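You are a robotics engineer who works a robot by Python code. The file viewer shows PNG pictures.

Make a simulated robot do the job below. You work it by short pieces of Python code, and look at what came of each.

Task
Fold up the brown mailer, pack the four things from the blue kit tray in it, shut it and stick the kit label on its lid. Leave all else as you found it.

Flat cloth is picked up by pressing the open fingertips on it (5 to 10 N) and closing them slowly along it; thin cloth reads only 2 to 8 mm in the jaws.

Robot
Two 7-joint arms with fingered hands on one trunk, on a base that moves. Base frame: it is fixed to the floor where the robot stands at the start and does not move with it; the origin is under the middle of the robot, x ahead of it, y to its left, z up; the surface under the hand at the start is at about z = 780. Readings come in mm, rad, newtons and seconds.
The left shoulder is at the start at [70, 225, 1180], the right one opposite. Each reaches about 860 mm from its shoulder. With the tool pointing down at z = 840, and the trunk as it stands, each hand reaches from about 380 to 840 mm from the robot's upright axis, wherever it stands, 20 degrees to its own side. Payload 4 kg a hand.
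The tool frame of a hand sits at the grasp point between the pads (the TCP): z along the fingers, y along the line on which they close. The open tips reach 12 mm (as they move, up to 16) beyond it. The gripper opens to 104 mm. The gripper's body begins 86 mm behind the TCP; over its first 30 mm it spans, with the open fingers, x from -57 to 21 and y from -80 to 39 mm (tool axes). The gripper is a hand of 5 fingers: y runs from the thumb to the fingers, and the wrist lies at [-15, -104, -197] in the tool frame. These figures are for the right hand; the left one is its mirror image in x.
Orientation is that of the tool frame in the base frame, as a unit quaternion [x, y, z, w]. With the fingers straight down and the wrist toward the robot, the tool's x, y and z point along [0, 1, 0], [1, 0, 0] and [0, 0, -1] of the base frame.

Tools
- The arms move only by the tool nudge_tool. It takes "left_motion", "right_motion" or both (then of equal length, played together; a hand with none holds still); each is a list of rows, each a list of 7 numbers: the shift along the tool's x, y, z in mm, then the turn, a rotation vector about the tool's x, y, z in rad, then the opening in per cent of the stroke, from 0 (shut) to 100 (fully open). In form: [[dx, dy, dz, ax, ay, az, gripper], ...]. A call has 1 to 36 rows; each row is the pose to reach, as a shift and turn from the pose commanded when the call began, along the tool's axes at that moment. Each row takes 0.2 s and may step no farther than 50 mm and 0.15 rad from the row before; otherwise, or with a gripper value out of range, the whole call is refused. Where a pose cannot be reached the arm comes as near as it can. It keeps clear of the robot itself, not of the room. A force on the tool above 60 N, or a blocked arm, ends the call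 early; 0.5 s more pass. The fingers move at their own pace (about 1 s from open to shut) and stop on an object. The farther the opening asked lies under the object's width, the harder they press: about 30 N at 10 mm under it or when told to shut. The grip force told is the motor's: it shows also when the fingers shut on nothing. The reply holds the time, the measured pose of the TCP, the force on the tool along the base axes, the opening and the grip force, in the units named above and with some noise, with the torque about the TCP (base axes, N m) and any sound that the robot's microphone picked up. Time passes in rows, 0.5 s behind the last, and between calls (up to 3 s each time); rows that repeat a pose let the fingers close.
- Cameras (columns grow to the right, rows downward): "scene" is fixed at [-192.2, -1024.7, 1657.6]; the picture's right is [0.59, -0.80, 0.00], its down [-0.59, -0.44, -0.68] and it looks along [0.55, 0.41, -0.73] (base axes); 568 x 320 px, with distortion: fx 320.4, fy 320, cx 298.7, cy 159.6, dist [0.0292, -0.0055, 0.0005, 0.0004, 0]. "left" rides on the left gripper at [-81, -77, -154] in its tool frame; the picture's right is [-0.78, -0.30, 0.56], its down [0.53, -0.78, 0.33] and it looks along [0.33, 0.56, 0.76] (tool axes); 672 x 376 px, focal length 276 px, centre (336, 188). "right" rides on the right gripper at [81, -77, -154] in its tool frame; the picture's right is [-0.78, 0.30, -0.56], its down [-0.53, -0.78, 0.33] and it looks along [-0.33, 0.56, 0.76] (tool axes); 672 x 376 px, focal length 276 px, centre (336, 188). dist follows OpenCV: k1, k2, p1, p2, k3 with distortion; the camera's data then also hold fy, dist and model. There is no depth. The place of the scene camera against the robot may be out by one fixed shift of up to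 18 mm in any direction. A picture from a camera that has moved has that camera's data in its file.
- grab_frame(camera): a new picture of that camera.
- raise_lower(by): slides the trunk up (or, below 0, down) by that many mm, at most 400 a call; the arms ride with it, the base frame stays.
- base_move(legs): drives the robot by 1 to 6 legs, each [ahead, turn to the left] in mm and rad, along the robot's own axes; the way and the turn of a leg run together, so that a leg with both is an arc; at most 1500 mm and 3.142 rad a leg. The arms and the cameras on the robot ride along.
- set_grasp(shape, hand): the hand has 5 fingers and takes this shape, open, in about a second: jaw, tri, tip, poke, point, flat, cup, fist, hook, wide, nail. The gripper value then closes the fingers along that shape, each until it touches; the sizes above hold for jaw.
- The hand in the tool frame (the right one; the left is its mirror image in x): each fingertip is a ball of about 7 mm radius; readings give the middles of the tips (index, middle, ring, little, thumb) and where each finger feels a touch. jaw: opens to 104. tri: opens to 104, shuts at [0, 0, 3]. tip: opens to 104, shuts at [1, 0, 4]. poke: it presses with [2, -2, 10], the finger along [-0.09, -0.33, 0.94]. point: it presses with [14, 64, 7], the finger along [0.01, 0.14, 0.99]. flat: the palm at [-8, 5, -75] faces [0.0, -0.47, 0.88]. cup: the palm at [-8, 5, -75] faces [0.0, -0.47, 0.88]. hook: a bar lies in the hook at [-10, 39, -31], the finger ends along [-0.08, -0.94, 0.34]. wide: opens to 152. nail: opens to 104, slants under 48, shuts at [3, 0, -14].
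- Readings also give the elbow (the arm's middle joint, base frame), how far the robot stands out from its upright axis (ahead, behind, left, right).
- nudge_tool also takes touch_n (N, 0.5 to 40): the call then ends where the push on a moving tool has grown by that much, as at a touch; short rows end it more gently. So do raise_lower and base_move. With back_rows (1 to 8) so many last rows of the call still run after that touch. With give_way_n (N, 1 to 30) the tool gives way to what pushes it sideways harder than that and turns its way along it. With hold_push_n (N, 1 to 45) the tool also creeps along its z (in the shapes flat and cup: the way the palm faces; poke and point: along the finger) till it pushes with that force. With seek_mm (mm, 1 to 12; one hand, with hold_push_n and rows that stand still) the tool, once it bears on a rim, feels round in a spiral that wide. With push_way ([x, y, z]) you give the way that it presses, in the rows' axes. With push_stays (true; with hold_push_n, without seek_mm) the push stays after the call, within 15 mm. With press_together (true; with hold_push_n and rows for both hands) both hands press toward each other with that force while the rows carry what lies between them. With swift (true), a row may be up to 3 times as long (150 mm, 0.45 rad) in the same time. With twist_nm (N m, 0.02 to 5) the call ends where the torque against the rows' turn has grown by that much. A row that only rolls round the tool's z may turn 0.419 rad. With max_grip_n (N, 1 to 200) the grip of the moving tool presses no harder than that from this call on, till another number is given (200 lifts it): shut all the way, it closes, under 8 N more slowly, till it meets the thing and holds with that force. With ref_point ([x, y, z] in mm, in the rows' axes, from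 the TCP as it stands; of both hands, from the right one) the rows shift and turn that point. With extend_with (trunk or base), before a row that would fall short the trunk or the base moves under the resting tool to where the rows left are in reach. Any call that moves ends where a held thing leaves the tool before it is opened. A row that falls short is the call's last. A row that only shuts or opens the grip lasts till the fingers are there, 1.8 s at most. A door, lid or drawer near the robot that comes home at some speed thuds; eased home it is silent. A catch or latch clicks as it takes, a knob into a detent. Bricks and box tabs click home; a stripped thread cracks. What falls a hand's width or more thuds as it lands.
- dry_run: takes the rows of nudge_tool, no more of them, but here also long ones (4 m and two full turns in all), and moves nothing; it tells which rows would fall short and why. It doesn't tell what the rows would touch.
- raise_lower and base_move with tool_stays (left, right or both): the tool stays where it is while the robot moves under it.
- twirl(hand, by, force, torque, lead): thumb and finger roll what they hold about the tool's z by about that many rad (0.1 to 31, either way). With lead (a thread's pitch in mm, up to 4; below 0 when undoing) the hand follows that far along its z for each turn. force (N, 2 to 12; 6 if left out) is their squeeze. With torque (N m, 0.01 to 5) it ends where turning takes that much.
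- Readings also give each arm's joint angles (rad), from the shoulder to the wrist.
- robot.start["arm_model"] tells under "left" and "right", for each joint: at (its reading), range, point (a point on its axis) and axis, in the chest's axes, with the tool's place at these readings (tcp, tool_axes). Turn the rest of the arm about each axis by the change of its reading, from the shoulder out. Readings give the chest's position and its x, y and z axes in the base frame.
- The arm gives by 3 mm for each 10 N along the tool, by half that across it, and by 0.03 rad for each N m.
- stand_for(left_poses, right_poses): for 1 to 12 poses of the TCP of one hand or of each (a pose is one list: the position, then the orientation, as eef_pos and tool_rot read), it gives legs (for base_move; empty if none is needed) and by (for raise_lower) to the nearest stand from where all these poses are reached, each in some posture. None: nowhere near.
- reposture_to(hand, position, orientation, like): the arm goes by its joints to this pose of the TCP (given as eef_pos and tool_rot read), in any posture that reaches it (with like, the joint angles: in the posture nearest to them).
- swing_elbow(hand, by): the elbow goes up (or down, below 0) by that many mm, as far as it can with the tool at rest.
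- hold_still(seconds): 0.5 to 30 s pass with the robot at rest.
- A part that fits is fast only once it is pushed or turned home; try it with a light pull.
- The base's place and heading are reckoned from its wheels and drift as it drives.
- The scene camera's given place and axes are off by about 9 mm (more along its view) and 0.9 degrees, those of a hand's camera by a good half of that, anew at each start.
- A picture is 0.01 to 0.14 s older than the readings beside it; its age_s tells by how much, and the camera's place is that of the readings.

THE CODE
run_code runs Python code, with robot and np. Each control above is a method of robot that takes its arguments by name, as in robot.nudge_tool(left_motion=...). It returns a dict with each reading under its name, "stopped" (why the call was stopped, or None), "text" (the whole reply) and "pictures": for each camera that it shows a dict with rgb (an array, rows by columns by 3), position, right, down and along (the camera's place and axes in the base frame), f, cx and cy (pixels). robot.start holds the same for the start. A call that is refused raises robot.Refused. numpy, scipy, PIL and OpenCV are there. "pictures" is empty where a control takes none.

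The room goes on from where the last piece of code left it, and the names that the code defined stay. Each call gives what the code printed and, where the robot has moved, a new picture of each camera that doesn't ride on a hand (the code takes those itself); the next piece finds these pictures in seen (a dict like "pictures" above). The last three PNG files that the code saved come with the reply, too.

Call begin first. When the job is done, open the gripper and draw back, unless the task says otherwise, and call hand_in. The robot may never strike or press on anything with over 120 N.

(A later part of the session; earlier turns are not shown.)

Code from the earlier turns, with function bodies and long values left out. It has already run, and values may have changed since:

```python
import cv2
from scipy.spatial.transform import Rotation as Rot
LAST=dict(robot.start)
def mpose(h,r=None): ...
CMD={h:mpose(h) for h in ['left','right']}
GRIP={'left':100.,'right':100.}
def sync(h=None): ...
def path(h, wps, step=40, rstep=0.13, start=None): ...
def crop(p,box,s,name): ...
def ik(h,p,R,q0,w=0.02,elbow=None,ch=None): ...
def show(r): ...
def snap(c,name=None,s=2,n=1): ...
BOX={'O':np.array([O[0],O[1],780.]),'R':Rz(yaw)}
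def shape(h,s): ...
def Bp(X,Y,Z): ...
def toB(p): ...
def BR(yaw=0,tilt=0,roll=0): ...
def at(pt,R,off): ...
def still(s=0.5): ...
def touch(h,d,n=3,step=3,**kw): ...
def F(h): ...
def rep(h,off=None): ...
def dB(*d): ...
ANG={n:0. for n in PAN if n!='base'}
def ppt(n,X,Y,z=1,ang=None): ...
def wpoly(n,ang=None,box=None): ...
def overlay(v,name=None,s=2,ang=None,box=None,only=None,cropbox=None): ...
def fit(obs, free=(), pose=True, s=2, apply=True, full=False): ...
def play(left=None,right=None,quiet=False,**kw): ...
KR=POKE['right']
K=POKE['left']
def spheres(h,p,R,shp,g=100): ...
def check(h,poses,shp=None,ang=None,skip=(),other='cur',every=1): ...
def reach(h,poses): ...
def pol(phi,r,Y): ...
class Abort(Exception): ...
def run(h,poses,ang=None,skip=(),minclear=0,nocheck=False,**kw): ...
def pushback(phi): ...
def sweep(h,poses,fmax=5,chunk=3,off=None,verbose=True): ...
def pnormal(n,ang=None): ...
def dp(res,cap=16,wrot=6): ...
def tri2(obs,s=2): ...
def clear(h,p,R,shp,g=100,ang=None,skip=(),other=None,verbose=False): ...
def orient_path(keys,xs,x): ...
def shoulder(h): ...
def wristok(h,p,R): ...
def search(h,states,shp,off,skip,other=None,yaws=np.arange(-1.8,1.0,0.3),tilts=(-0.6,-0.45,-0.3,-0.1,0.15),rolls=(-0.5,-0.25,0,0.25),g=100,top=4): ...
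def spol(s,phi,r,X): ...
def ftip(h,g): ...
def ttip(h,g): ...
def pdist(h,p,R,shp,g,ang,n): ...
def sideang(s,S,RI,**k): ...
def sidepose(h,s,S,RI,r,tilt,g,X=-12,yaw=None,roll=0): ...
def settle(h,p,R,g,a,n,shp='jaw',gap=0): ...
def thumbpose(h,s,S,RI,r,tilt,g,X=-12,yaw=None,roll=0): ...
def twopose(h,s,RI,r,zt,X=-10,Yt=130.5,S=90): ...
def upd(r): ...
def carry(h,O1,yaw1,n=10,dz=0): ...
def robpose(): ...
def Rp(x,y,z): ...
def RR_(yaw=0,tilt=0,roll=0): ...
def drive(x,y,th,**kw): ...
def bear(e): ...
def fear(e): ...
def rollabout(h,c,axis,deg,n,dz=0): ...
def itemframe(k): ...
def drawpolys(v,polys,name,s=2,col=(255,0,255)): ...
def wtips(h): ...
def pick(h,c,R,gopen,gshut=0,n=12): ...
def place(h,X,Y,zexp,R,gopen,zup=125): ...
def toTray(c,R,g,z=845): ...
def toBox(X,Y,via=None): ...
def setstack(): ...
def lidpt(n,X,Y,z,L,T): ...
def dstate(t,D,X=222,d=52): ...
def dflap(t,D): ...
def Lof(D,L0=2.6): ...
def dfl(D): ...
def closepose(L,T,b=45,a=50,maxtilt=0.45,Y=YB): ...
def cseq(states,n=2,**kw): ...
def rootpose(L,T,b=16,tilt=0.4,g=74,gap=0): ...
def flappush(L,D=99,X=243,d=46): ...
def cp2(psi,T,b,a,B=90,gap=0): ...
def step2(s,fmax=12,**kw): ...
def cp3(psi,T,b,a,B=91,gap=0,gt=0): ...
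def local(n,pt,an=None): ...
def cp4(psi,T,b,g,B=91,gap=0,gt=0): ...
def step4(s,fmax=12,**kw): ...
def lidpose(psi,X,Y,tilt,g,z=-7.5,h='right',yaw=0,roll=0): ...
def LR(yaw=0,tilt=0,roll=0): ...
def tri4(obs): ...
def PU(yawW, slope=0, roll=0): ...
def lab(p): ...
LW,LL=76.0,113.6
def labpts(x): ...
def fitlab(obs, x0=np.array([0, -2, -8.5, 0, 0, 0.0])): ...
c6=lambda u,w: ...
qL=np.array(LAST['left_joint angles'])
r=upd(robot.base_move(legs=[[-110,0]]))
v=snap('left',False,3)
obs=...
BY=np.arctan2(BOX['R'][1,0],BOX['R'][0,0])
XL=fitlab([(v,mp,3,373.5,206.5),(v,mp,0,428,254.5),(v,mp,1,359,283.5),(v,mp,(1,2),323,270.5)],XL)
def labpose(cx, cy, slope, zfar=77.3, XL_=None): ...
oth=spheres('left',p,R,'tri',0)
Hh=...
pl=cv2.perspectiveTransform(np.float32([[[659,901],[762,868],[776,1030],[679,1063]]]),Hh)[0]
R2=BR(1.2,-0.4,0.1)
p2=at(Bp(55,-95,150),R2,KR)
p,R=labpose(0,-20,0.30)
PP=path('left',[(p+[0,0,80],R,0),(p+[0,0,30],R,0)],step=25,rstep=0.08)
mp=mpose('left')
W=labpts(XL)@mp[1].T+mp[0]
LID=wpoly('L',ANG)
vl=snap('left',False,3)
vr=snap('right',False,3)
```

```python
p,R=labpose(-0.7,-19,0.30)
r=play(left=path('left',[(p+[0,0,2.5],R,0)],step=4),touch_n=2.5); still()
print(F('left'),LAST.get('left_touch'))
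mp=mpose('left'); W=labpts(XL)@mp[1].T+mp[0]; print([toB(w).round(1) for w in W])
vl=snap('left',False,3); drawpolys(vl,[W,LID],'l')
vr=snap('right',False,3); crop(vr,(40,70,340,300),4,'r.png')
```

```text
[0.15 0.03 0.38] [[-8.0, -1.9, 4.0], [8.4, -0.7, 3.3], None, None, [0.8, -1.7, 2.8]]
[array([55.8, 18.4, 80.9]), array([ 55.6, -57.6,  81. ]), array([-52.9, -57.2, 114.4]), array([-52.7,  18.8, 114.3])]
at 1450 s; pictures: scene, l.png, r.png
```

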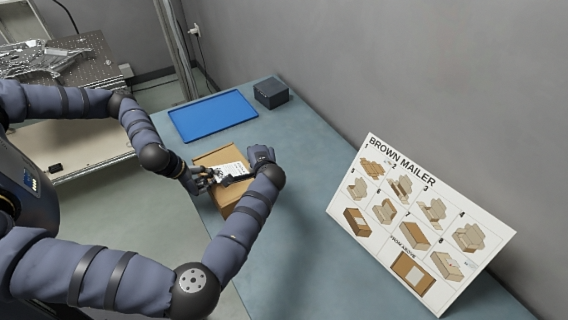

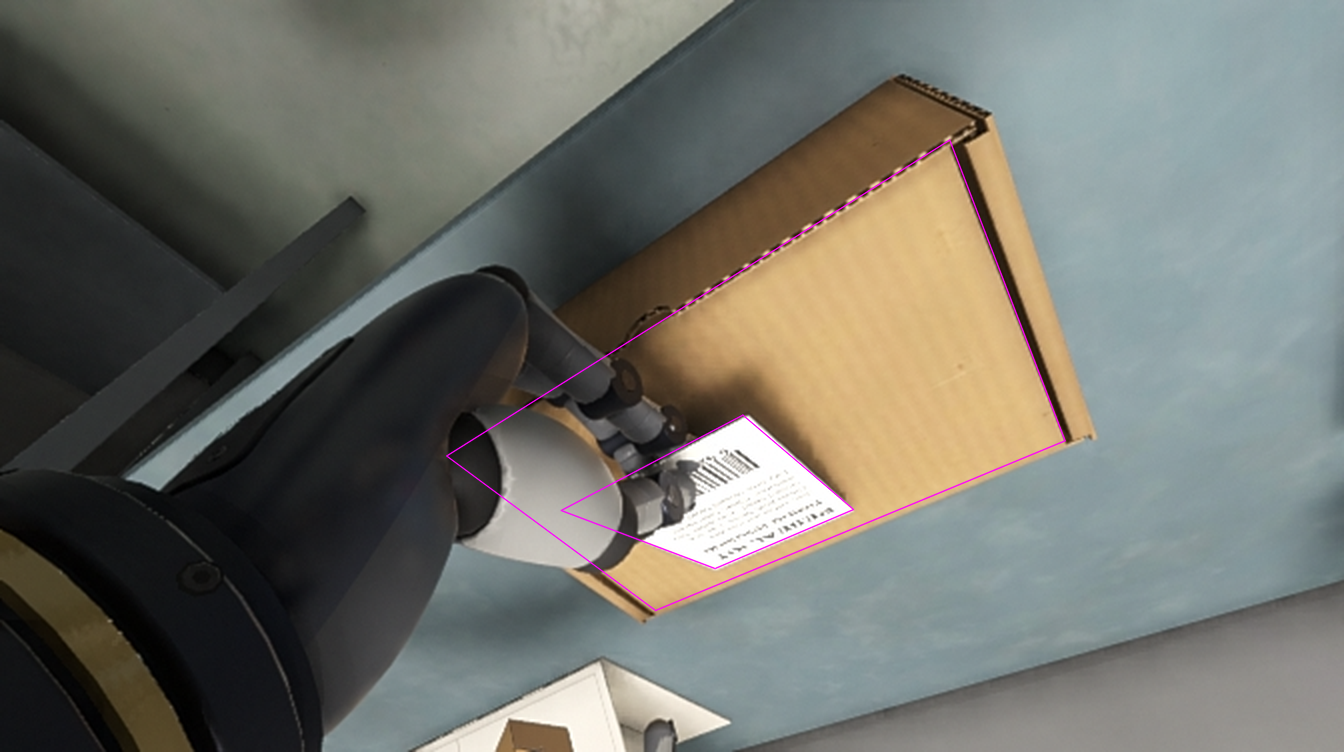

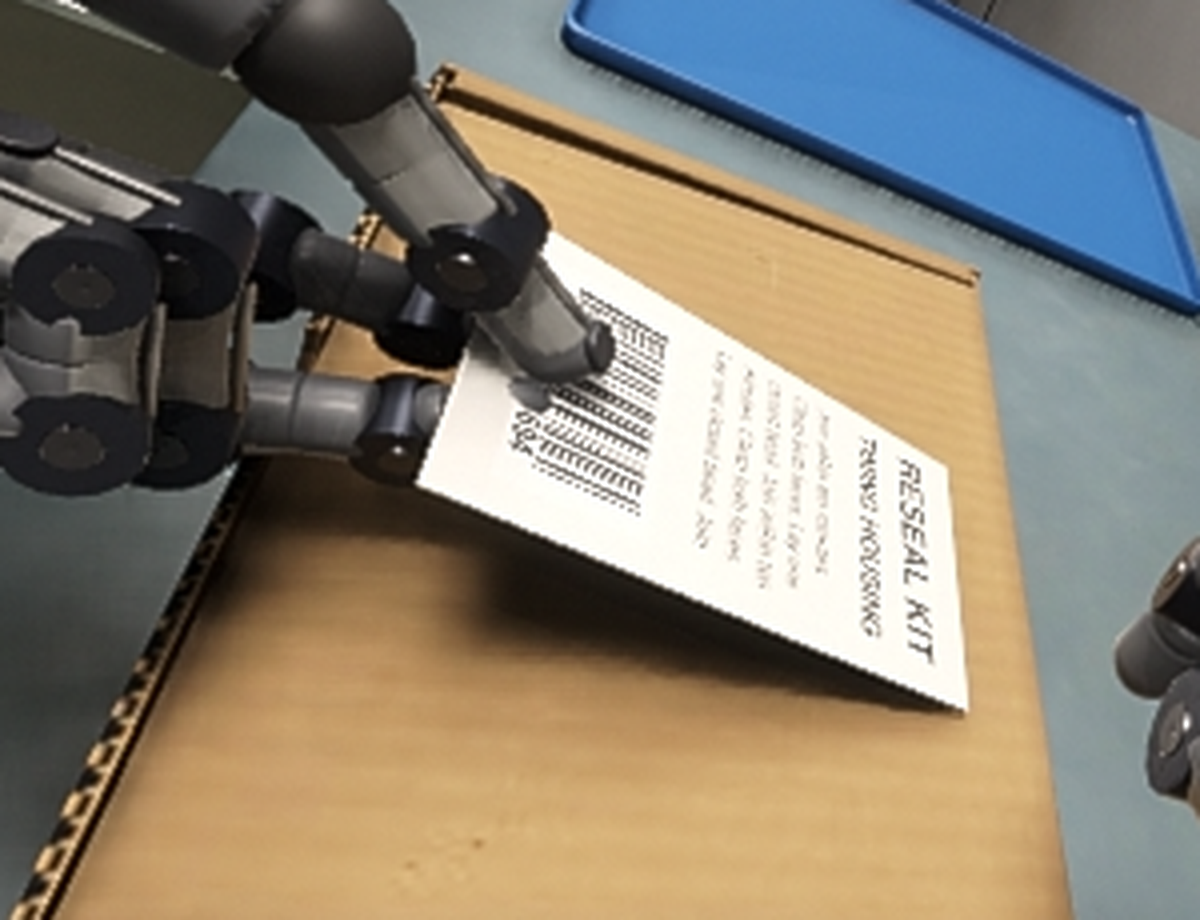

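```python
r=play(left=[(p+[0,0,0],R,0)]*2)
pf=at(Bp(49.5,-20,100),R2,KR)
PP=path('right',[(at(Bp(50,-22,125),R2,KR),R2,100),(pf,R2,100)],step=15)
run('right',PP,minclear=8)
r=touch('right',[0,0,-18],n=1.5,step=1.5); still(); rep('right',KR); print(F('left'),LAST.get('left_touch'))
vl=snap('left','l',2,3)
vr=snap('right','r',2,3)
```

```text
>> stopped in row 11 (right hand): the force on the tool changed by as much as was asked; the commanded pose now lies on the row's line, as far along as the tool got
right pt [ 47.31 -19.53  85.93] F [0.23 0.55 0.32] touch [[3.5, -2.3, 9.4], None, None, None, None]
[-0.6   0.4  -0.24] [[-9.0, -2.3, 3.8], [8.3, 0.2, 3.6], None, None, [-0.1, -1.5, 2.5]]
at 1456 s; pictures: scene, l.png, r.png
```

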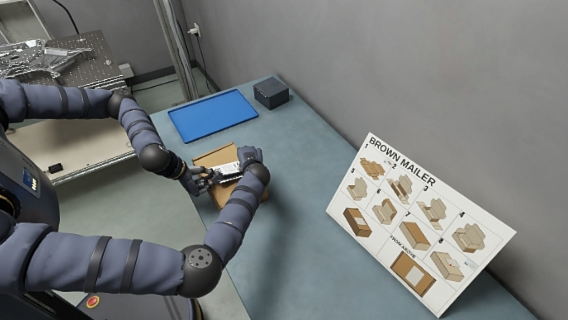

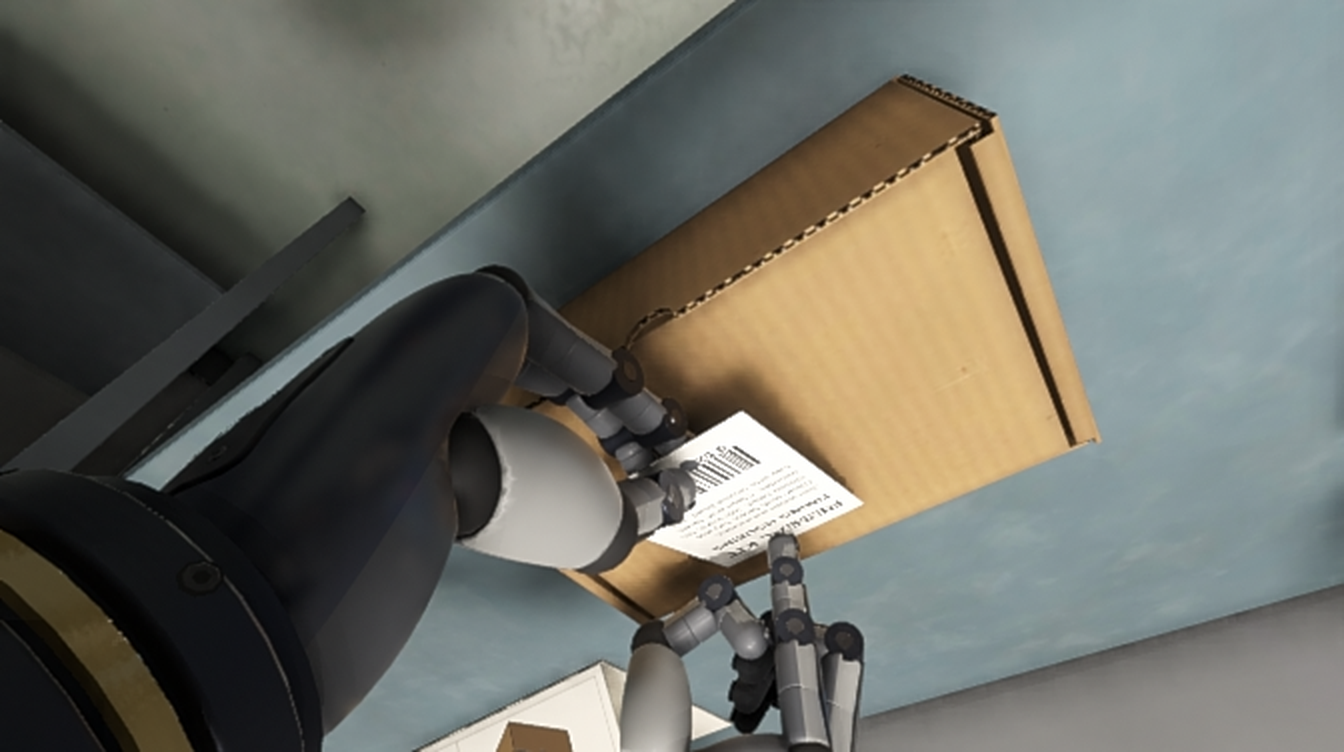

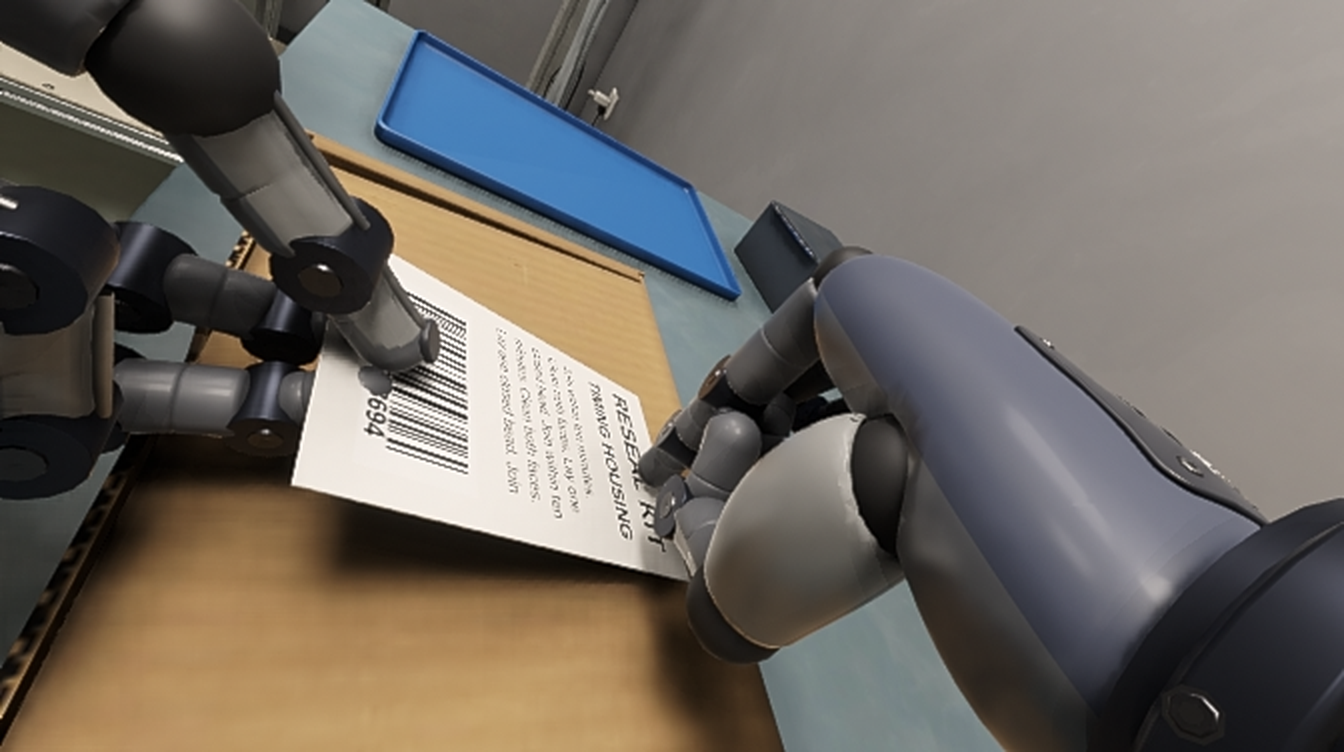

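```python
mp=mpose('left'); h2=lambda u,w:((u+.5)/2-.5,(w+.5)/2-.5)
XL2=fitlab([(vl,mp,3,*h2(741,410)),(vl,mp,0,*h2(864,504)),(vl,mp,1,*h2(724,566)),(vl,mp,(1,2),*h2(650,538)),(vr,mp,2,*h2(291,484)),(vr,mp,0,*h2(638,394)),(vr,mp,(1,2),*h2(680,579)),(vr,mp,(3,0),*h2(395,255))],XL)
W=labpts(XL2)@mp[1].T+mp[0]; Wb=np.array([toB(w) for w in W]); print(Wb.round(1))
d=Wb[:2].mean(0)-Wb[2:].mean(0); print(np.degrees(np.arctan2(d[1],d[0])))
obs=[(vl,'Sl',77.5,195.5,1100,441),(vl,'Sl',-77.5,195.5,998,117),(vl,'base',-77.5,120.5,905,74),(vl,'L',152.5,110,1072,446),(vl,'L',303.5,110,957,150),(vl,'L',(152.5,110),(152.5,-110),900,518),(vl,'F',(-153,117),(-153,-117),700,299),
     (vr,'Sl',77.5,195.5,643,272),(vr,'L',(152.5,110),(152.5,-110),775,735),(vr,'F',(-153,117),(-153,-117),40,650)]
_,bx=fit(obs,apply=False)
print([(bx['R'].T@(w-bx['O'])).round(1) for w in W])
drawpolys(vl,[W,wpoly('L',ANG,bx)],'l'); drawpolys(vr,[W,wpoly('L',ANG,bx)],'r');
```

```text
[-0.46 -0.87 -8.85  0.12 -0.01  0.05] [-0.7 -0.7 -0.6 -0.7  0.8 -0.5  0.2 -0.1  0.1  1.3  0.5 -0.1  0.8  0.3]
[[ 54.2  23.1  78.8]
 [ 57.6 -52.9  78.3]
 [-51.1 -58.  110.8]
 [-54.5  18.  111.3]]
2.6750533438357387
d [ 1.63 -0.49 -0.5   0.    0.   -0.  ] yaw -21.3 {} res [-1.5  -1.47  0.03  0.26 -1.24 -0.4  -0.92  0.14  1.43 -2.68 -1.02  1.3   1.42  2.13  1.63  0.3 ]
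[array([52.4, 23.2, 78.8]), array([ 56.2, -52.7,  78.3]), array([-52.5, -58.3, 110.8]), array([-56.3,  17.6, 111.3])]
at 1456 s; pictures: l.png, r.png
```

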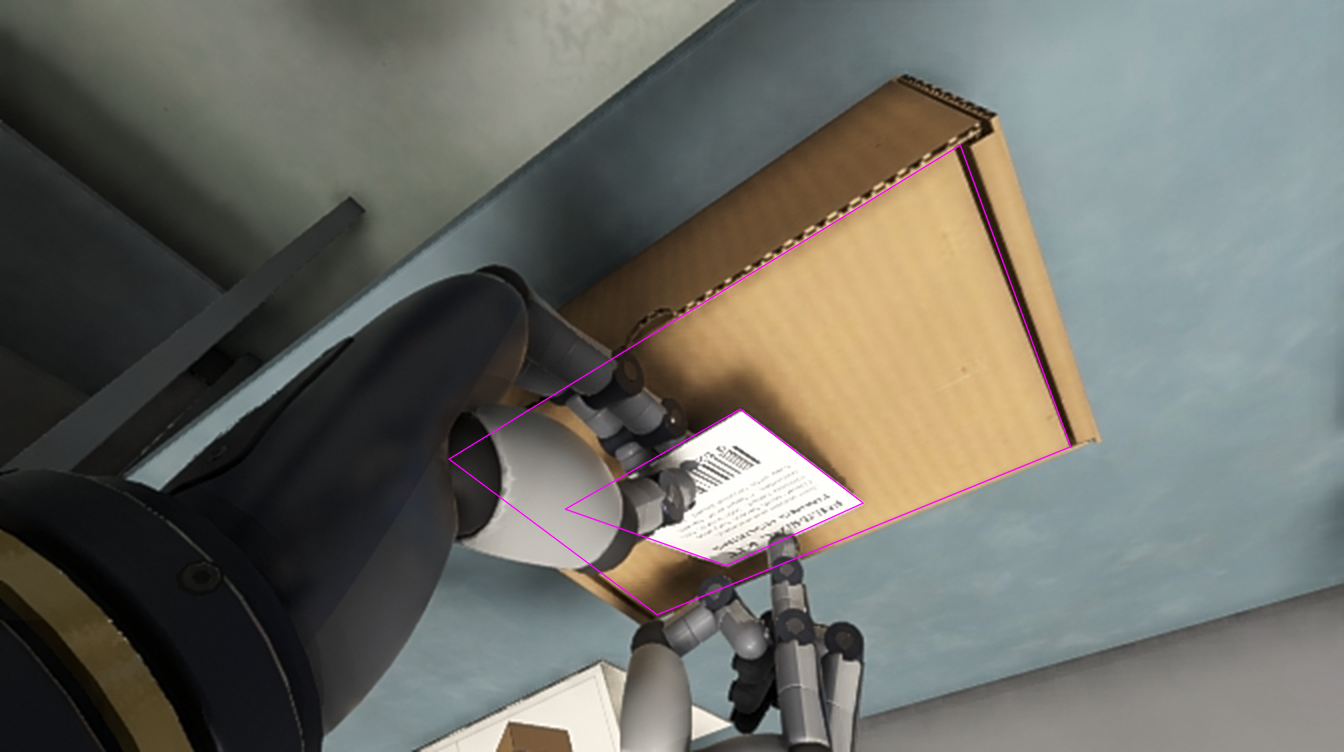

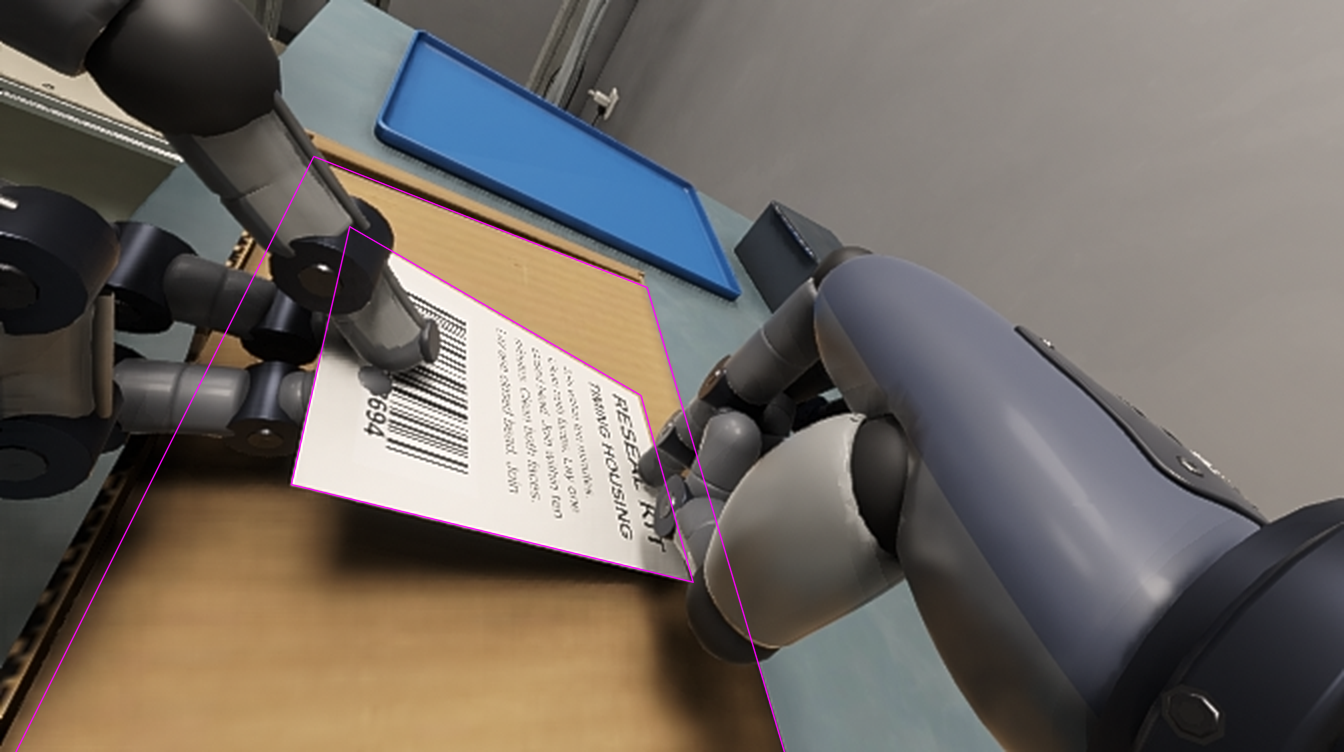

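```python
q,_=CMD['right']
play(right=path('right',[(q+[0,0,9],R2,100)],step=3))
vl=snap('left',False,2); vr=snap('right',False,2)
drawpolys(vl,[W],'t0')
p0,R0=CMD['left']
p,R=labpose(0.5,-20.5,0.30,zfar=77.5,XL_=XL2)
play(left=path('left',[(p0+[0,0,3],R0,0),(p+[0,0,3],R,0),(p,R,0)],step=2,rstep=0.02)); still()
mp=mpose('left'); W=labpts(XL2)@mp[1].T+mp[0]; print([toB(w).round(1) for w in W],F('left'))
vl=snap('left',False,3); drawpolys(vl,[W,LID],'l')
vr=snap('right',False,3); drawpolys(vr,[W,LID],'r');
```

```text
[array([57.3, 17.7, 78.9]), array([ 57.4, -58.3,  78.8]), array([-51.3, -58.5, 111.8]), array([-51.4,  17.5, 111.9])] [-0.22 -0.07 -0.35]
at 1459 s; pictures: scene, t0.png, l.png, r.png
```

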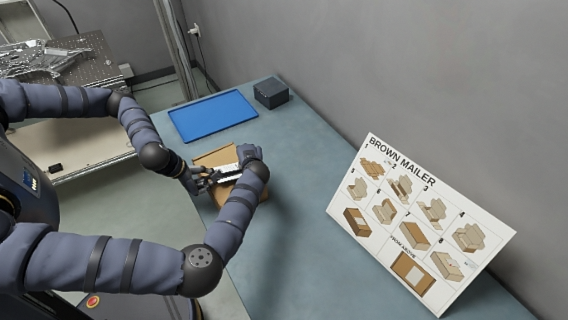

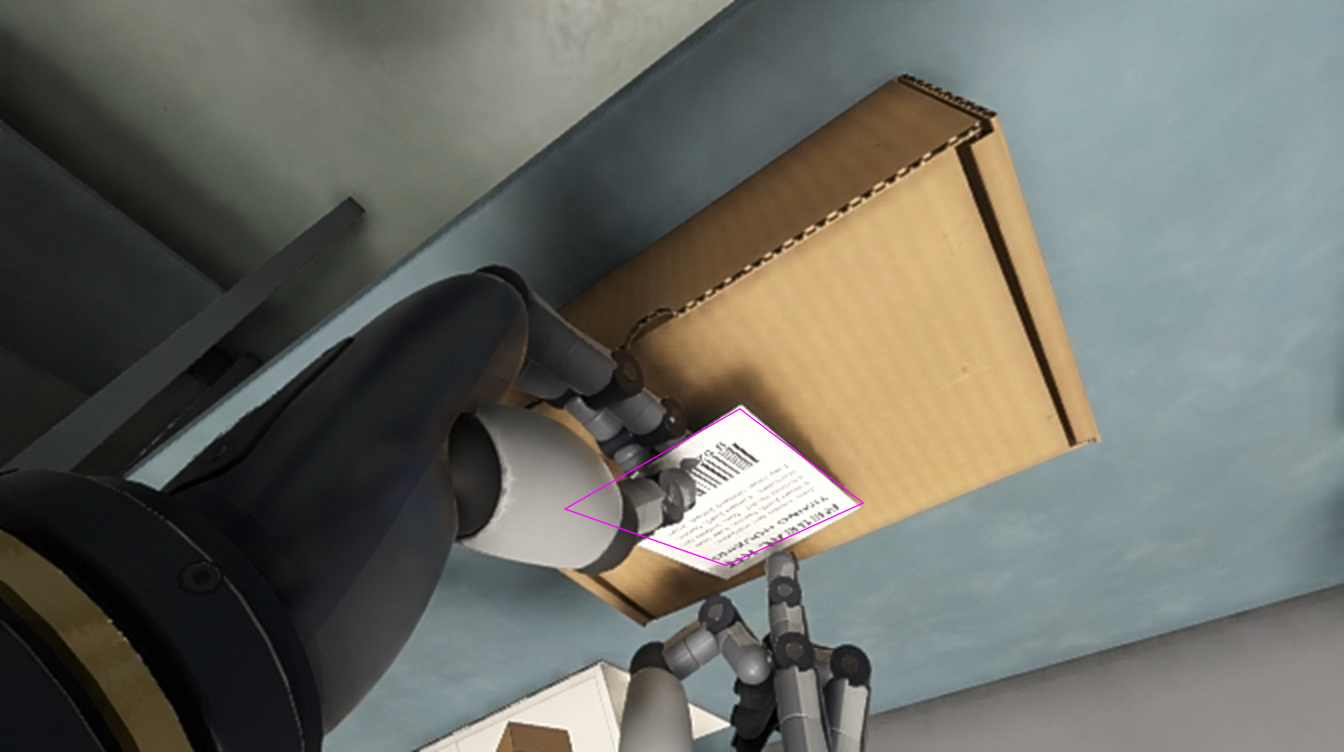

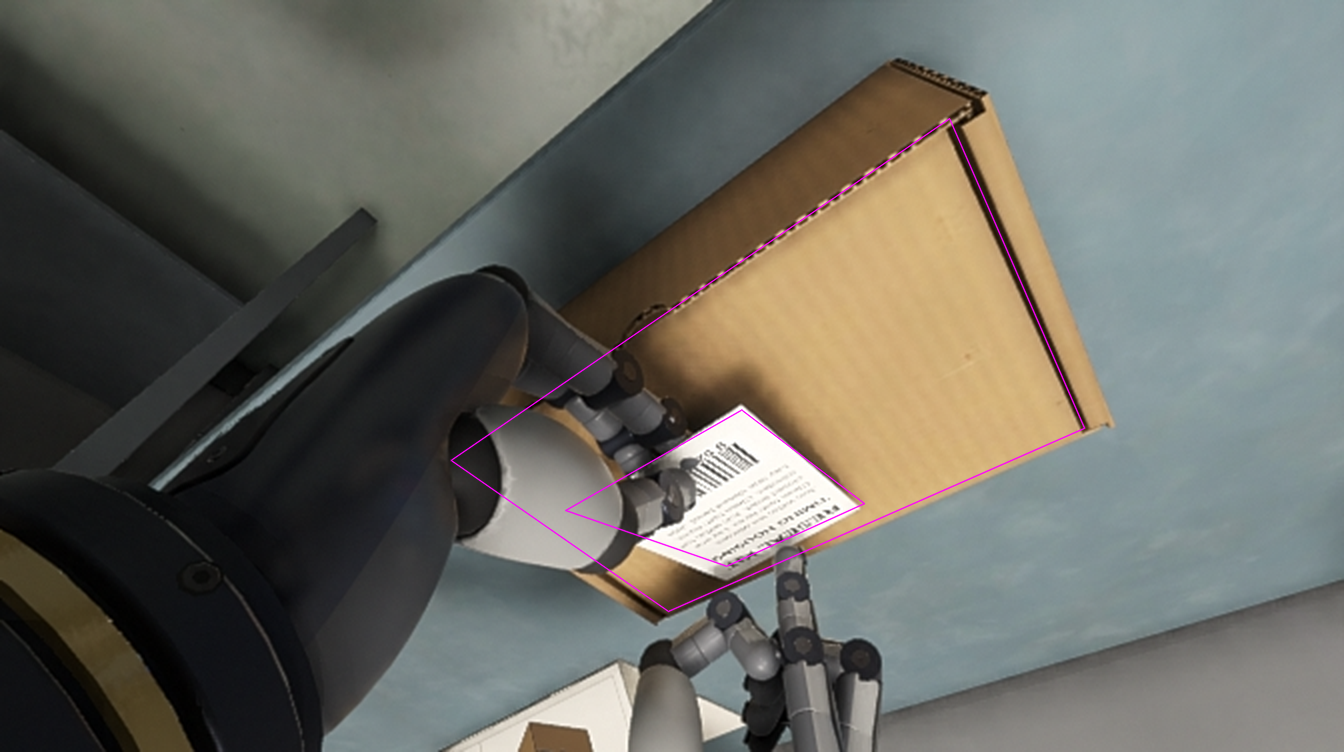

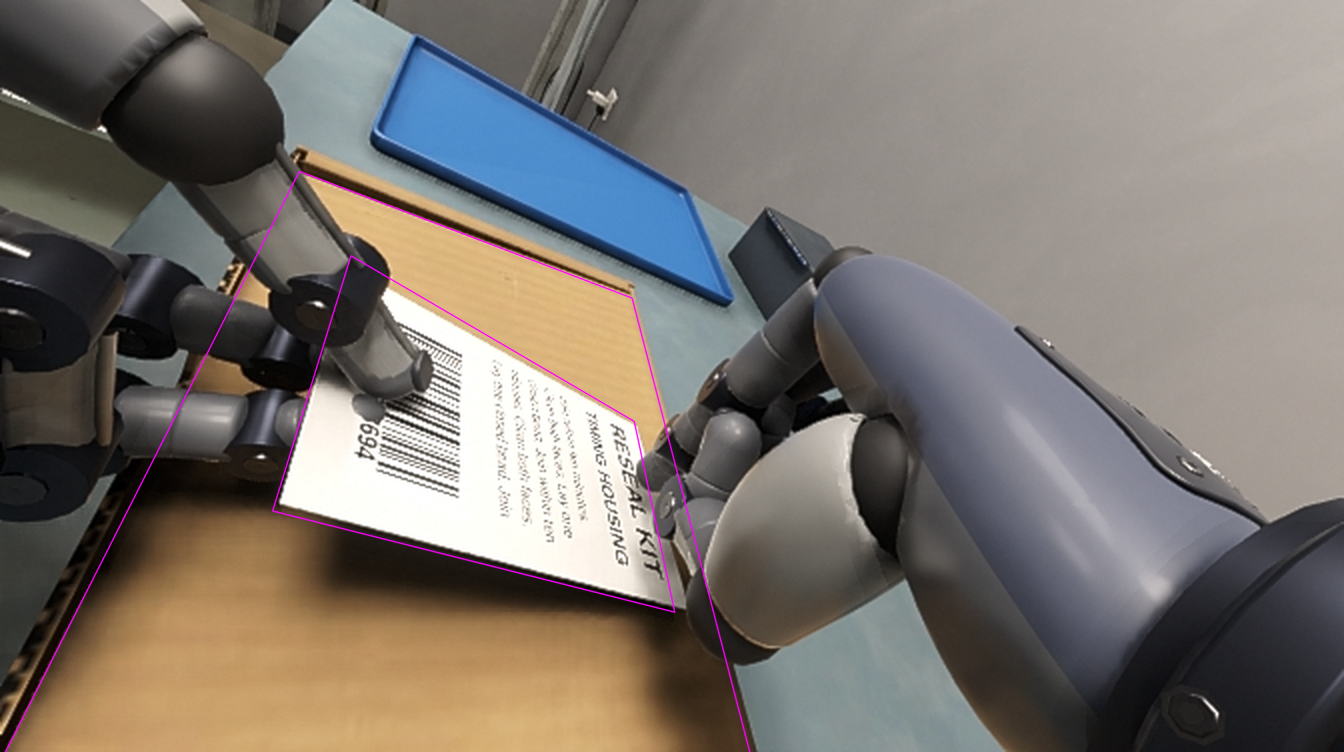

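```python
play(right=path('right',[(at(Bp(49,-22,94),R2,KR),R2,100)],step=3))
play(right=path('right',[(at(Bp(49,-22,82.5),R2,KR),R2,100)],step=1.5),touch_n=4); still(); rep('right',KR); print(F('left'),LAST.get('left_touch'))
mp=mpose('left'); W=labpts(XL2)@mp[1].T+mp[0]
vl=snap('left',False,3); drawpolys(vl,[W,LID],'l')
vr=snap('right',False,3); drawpolys(vr,[W,LID],'r');
```

```text
right pt [ 50.49 -21.87  85.31] F [ 0.14 -0.8   3.56] touch [[3.8, -0.8, 8.3], None, None, None, None]
[-0.14  0.26 -0.57] [[-8.9, -2.2, 4.5], [9.2, -1.6, 3.3], None, None, [-0.5, -1.8, 2.6]]
at 1462 s; pictures: scene, l.png, r.png
```

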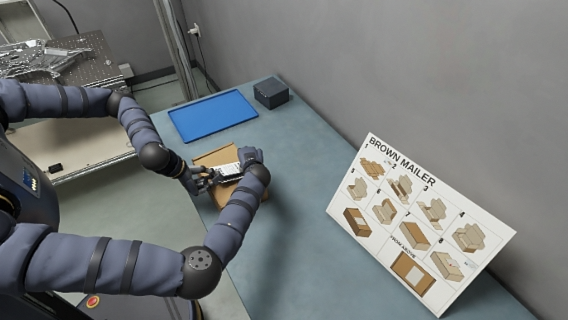

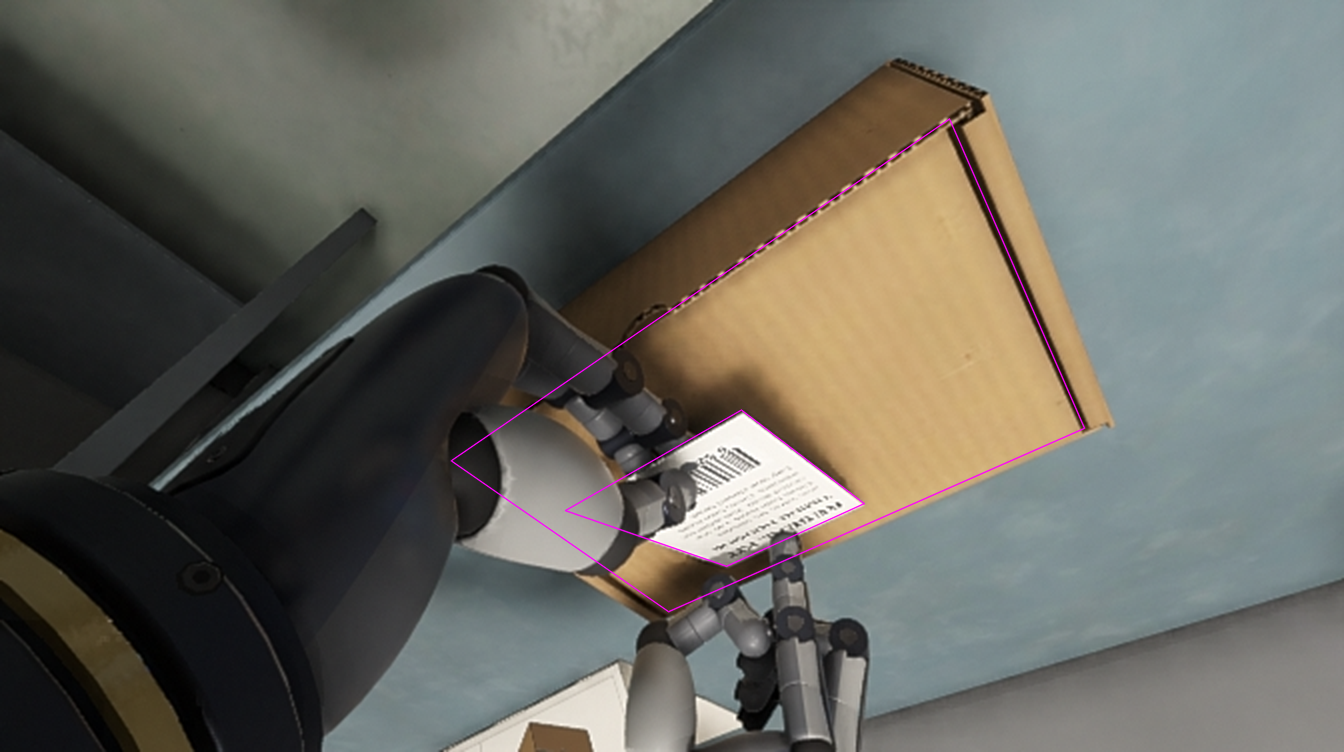

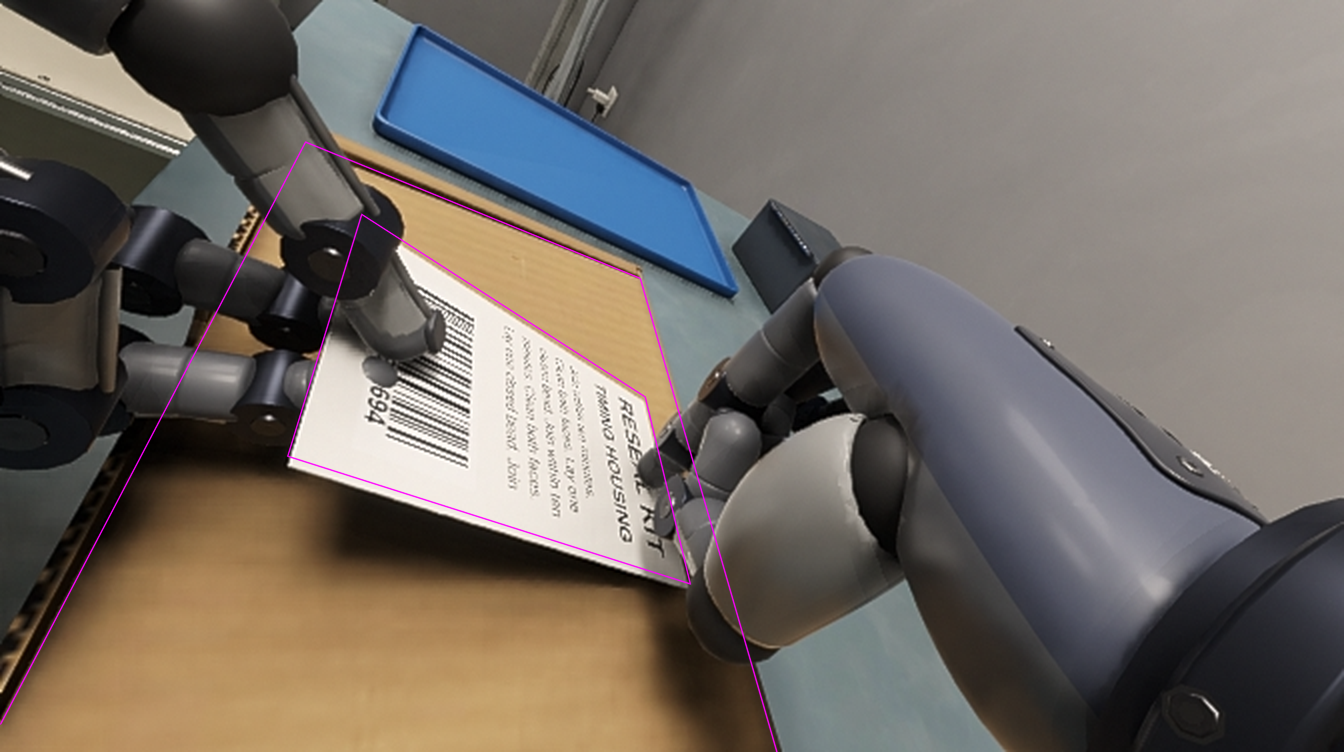

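```python
p,R=CMD['left']
PP=[(p+[0,0,1],R,6),(p+[0,0,2],R,9),(p+[0,0,2],R,9),(p+[0,0,2],R,9)]
PP+=path('left',[(p+dB(-14,0,0),R,9),(p+dB(-45,0,0),R,9)],step=3,start=PP[-1])
print(check('left',PP,other=None))
q,_=CMD['right']
QQ=[(q+[0,0,-min(1.5,0.15*i)],R2,100) for i in range(len(PP))]
r=play(left=PP,right=QQ); still()
print(F('left'),LAST.get('left_touch')); rep('right',KR)
vl=snap('left','l',2,3)
vr=snap('right','r',2,3)
```

```text
(4, 8, ('F', 4, 'fing'))
[-0.15  0.05 -0.16] None
right pt [ 50.6  -24.07  83.21] F [-0.95 -1.12  4.03] touch [[-2.1, 2.3, 9.6], None, None, None, None]
at 1468 s; pictures: scene, l.png, r.png
```

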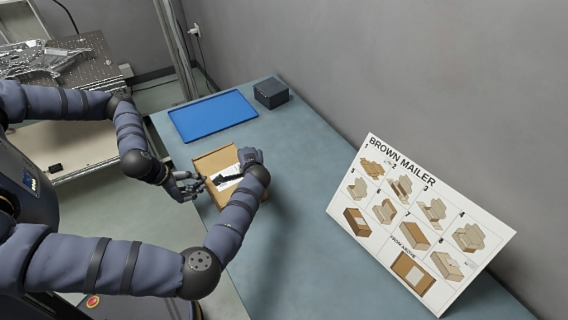

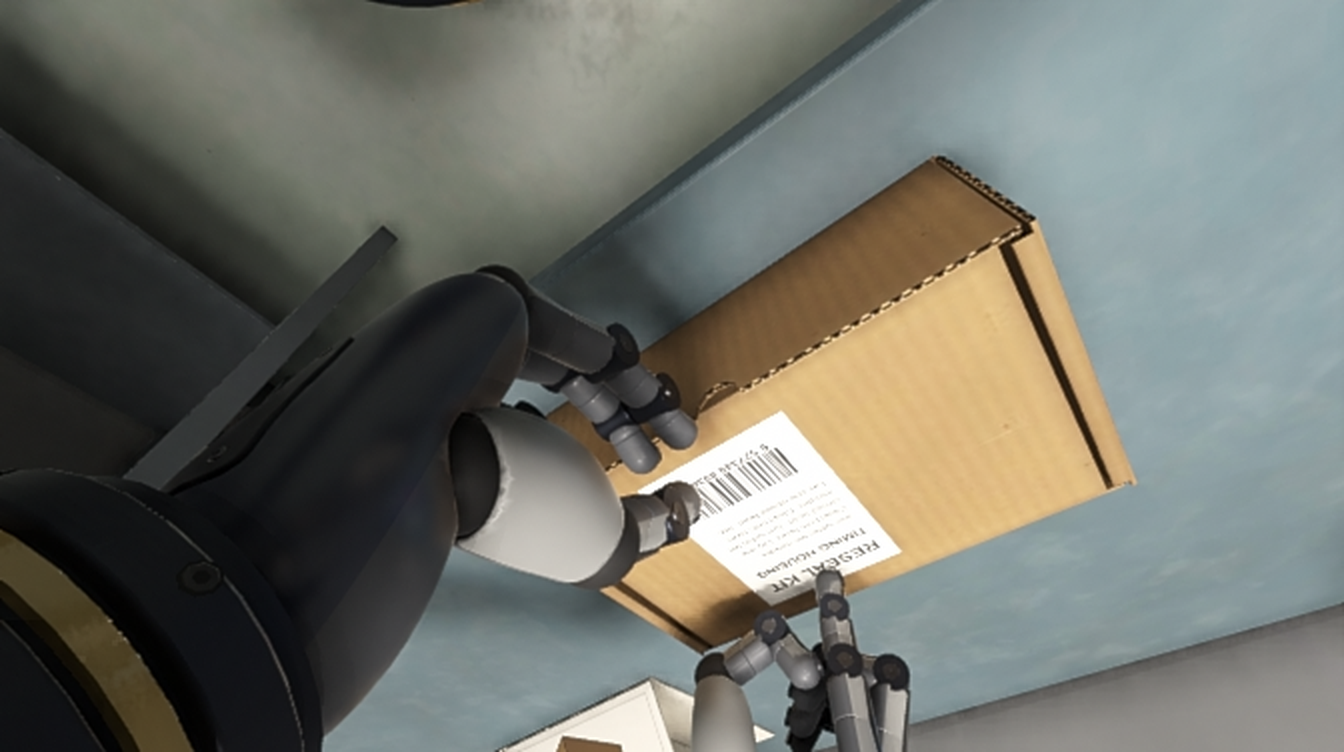

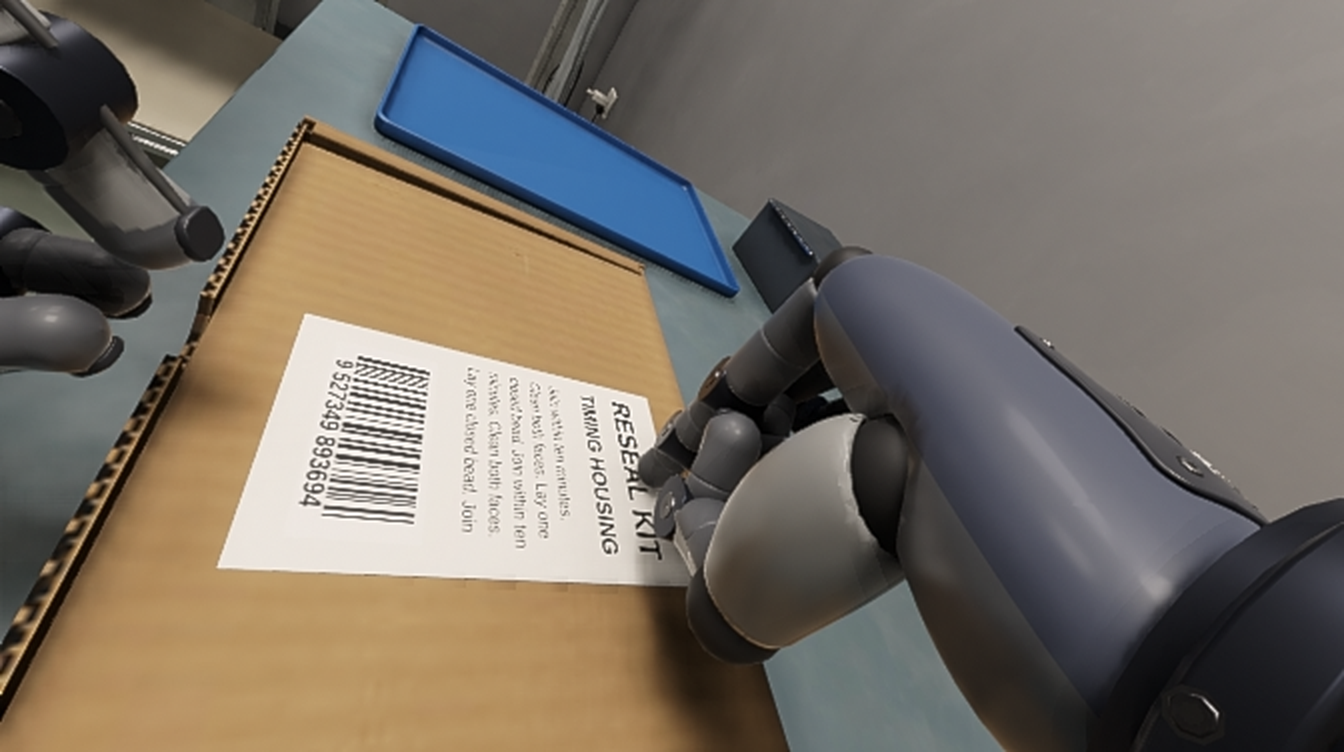

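```python
p,R=CMD['left']
run('left',path('left',[(p+dB(-25,20,25),R,30),(p+dB(-10,170,70),R,60)],step=25),minclear=3)
def presspt(X,Y,n=10):
    q,_=CMD['right']; c=toB(q+R2@KR)
    z0=84-(57-X)*0.017
    PP=path('right',[(at(Bp(c[0],c[1],96),R2,KR),R2,100),(at(Bp(X,Y,96),R2,KR),R2,100),(at(Bp(X,Y,z0+3),R2,KR),R2,100)],step=15)
    run('right',PP,skip=[('tip','L'),('tip','T'),('tip','B')],minclear=2)
    for k in range(8):
        q,_=CMD['right']; r=play(right=[(q+[0,0,-4.5 if k==0 else -1.5],R2,100)]*3); f=F('right')
        if f[2]>n-1.2 or r['bad']: break
    still(1.0); print((X,Y),toB(mpose('right')[0]+R2@KR).round(1),F('right'))
for X,Y in [(0,-21),(42,3),(42,-45),(-42,-45),(-42,3)]: presspt(X,Y)
q,_=CMD['right']; play(right=path('right',[(q+[0,0,25],R2,100)],step=8))
vr=snap('right','r',2,3); vl=snap('left','l',2,3)
```

```text
(0, -21) [  1.  -21.7  80.7] [-0.72 -1.33 10.64]
(42, 3) [43.8  4.6 80.9] [ 0.54  1.21 10.  ]
(42, -45) [ 43.1 -44.   81.8] [-0.98 -0.76  9.64]
(-42, -45) [-40.4 -45.5  79.5] [-1.81 -2.13  8.66]
(-42, 3) [-41.3   4.1  79.9] [-1.36 -0.97 10.83]
at 1509 s; pictures: scene, r.png, l.png
```

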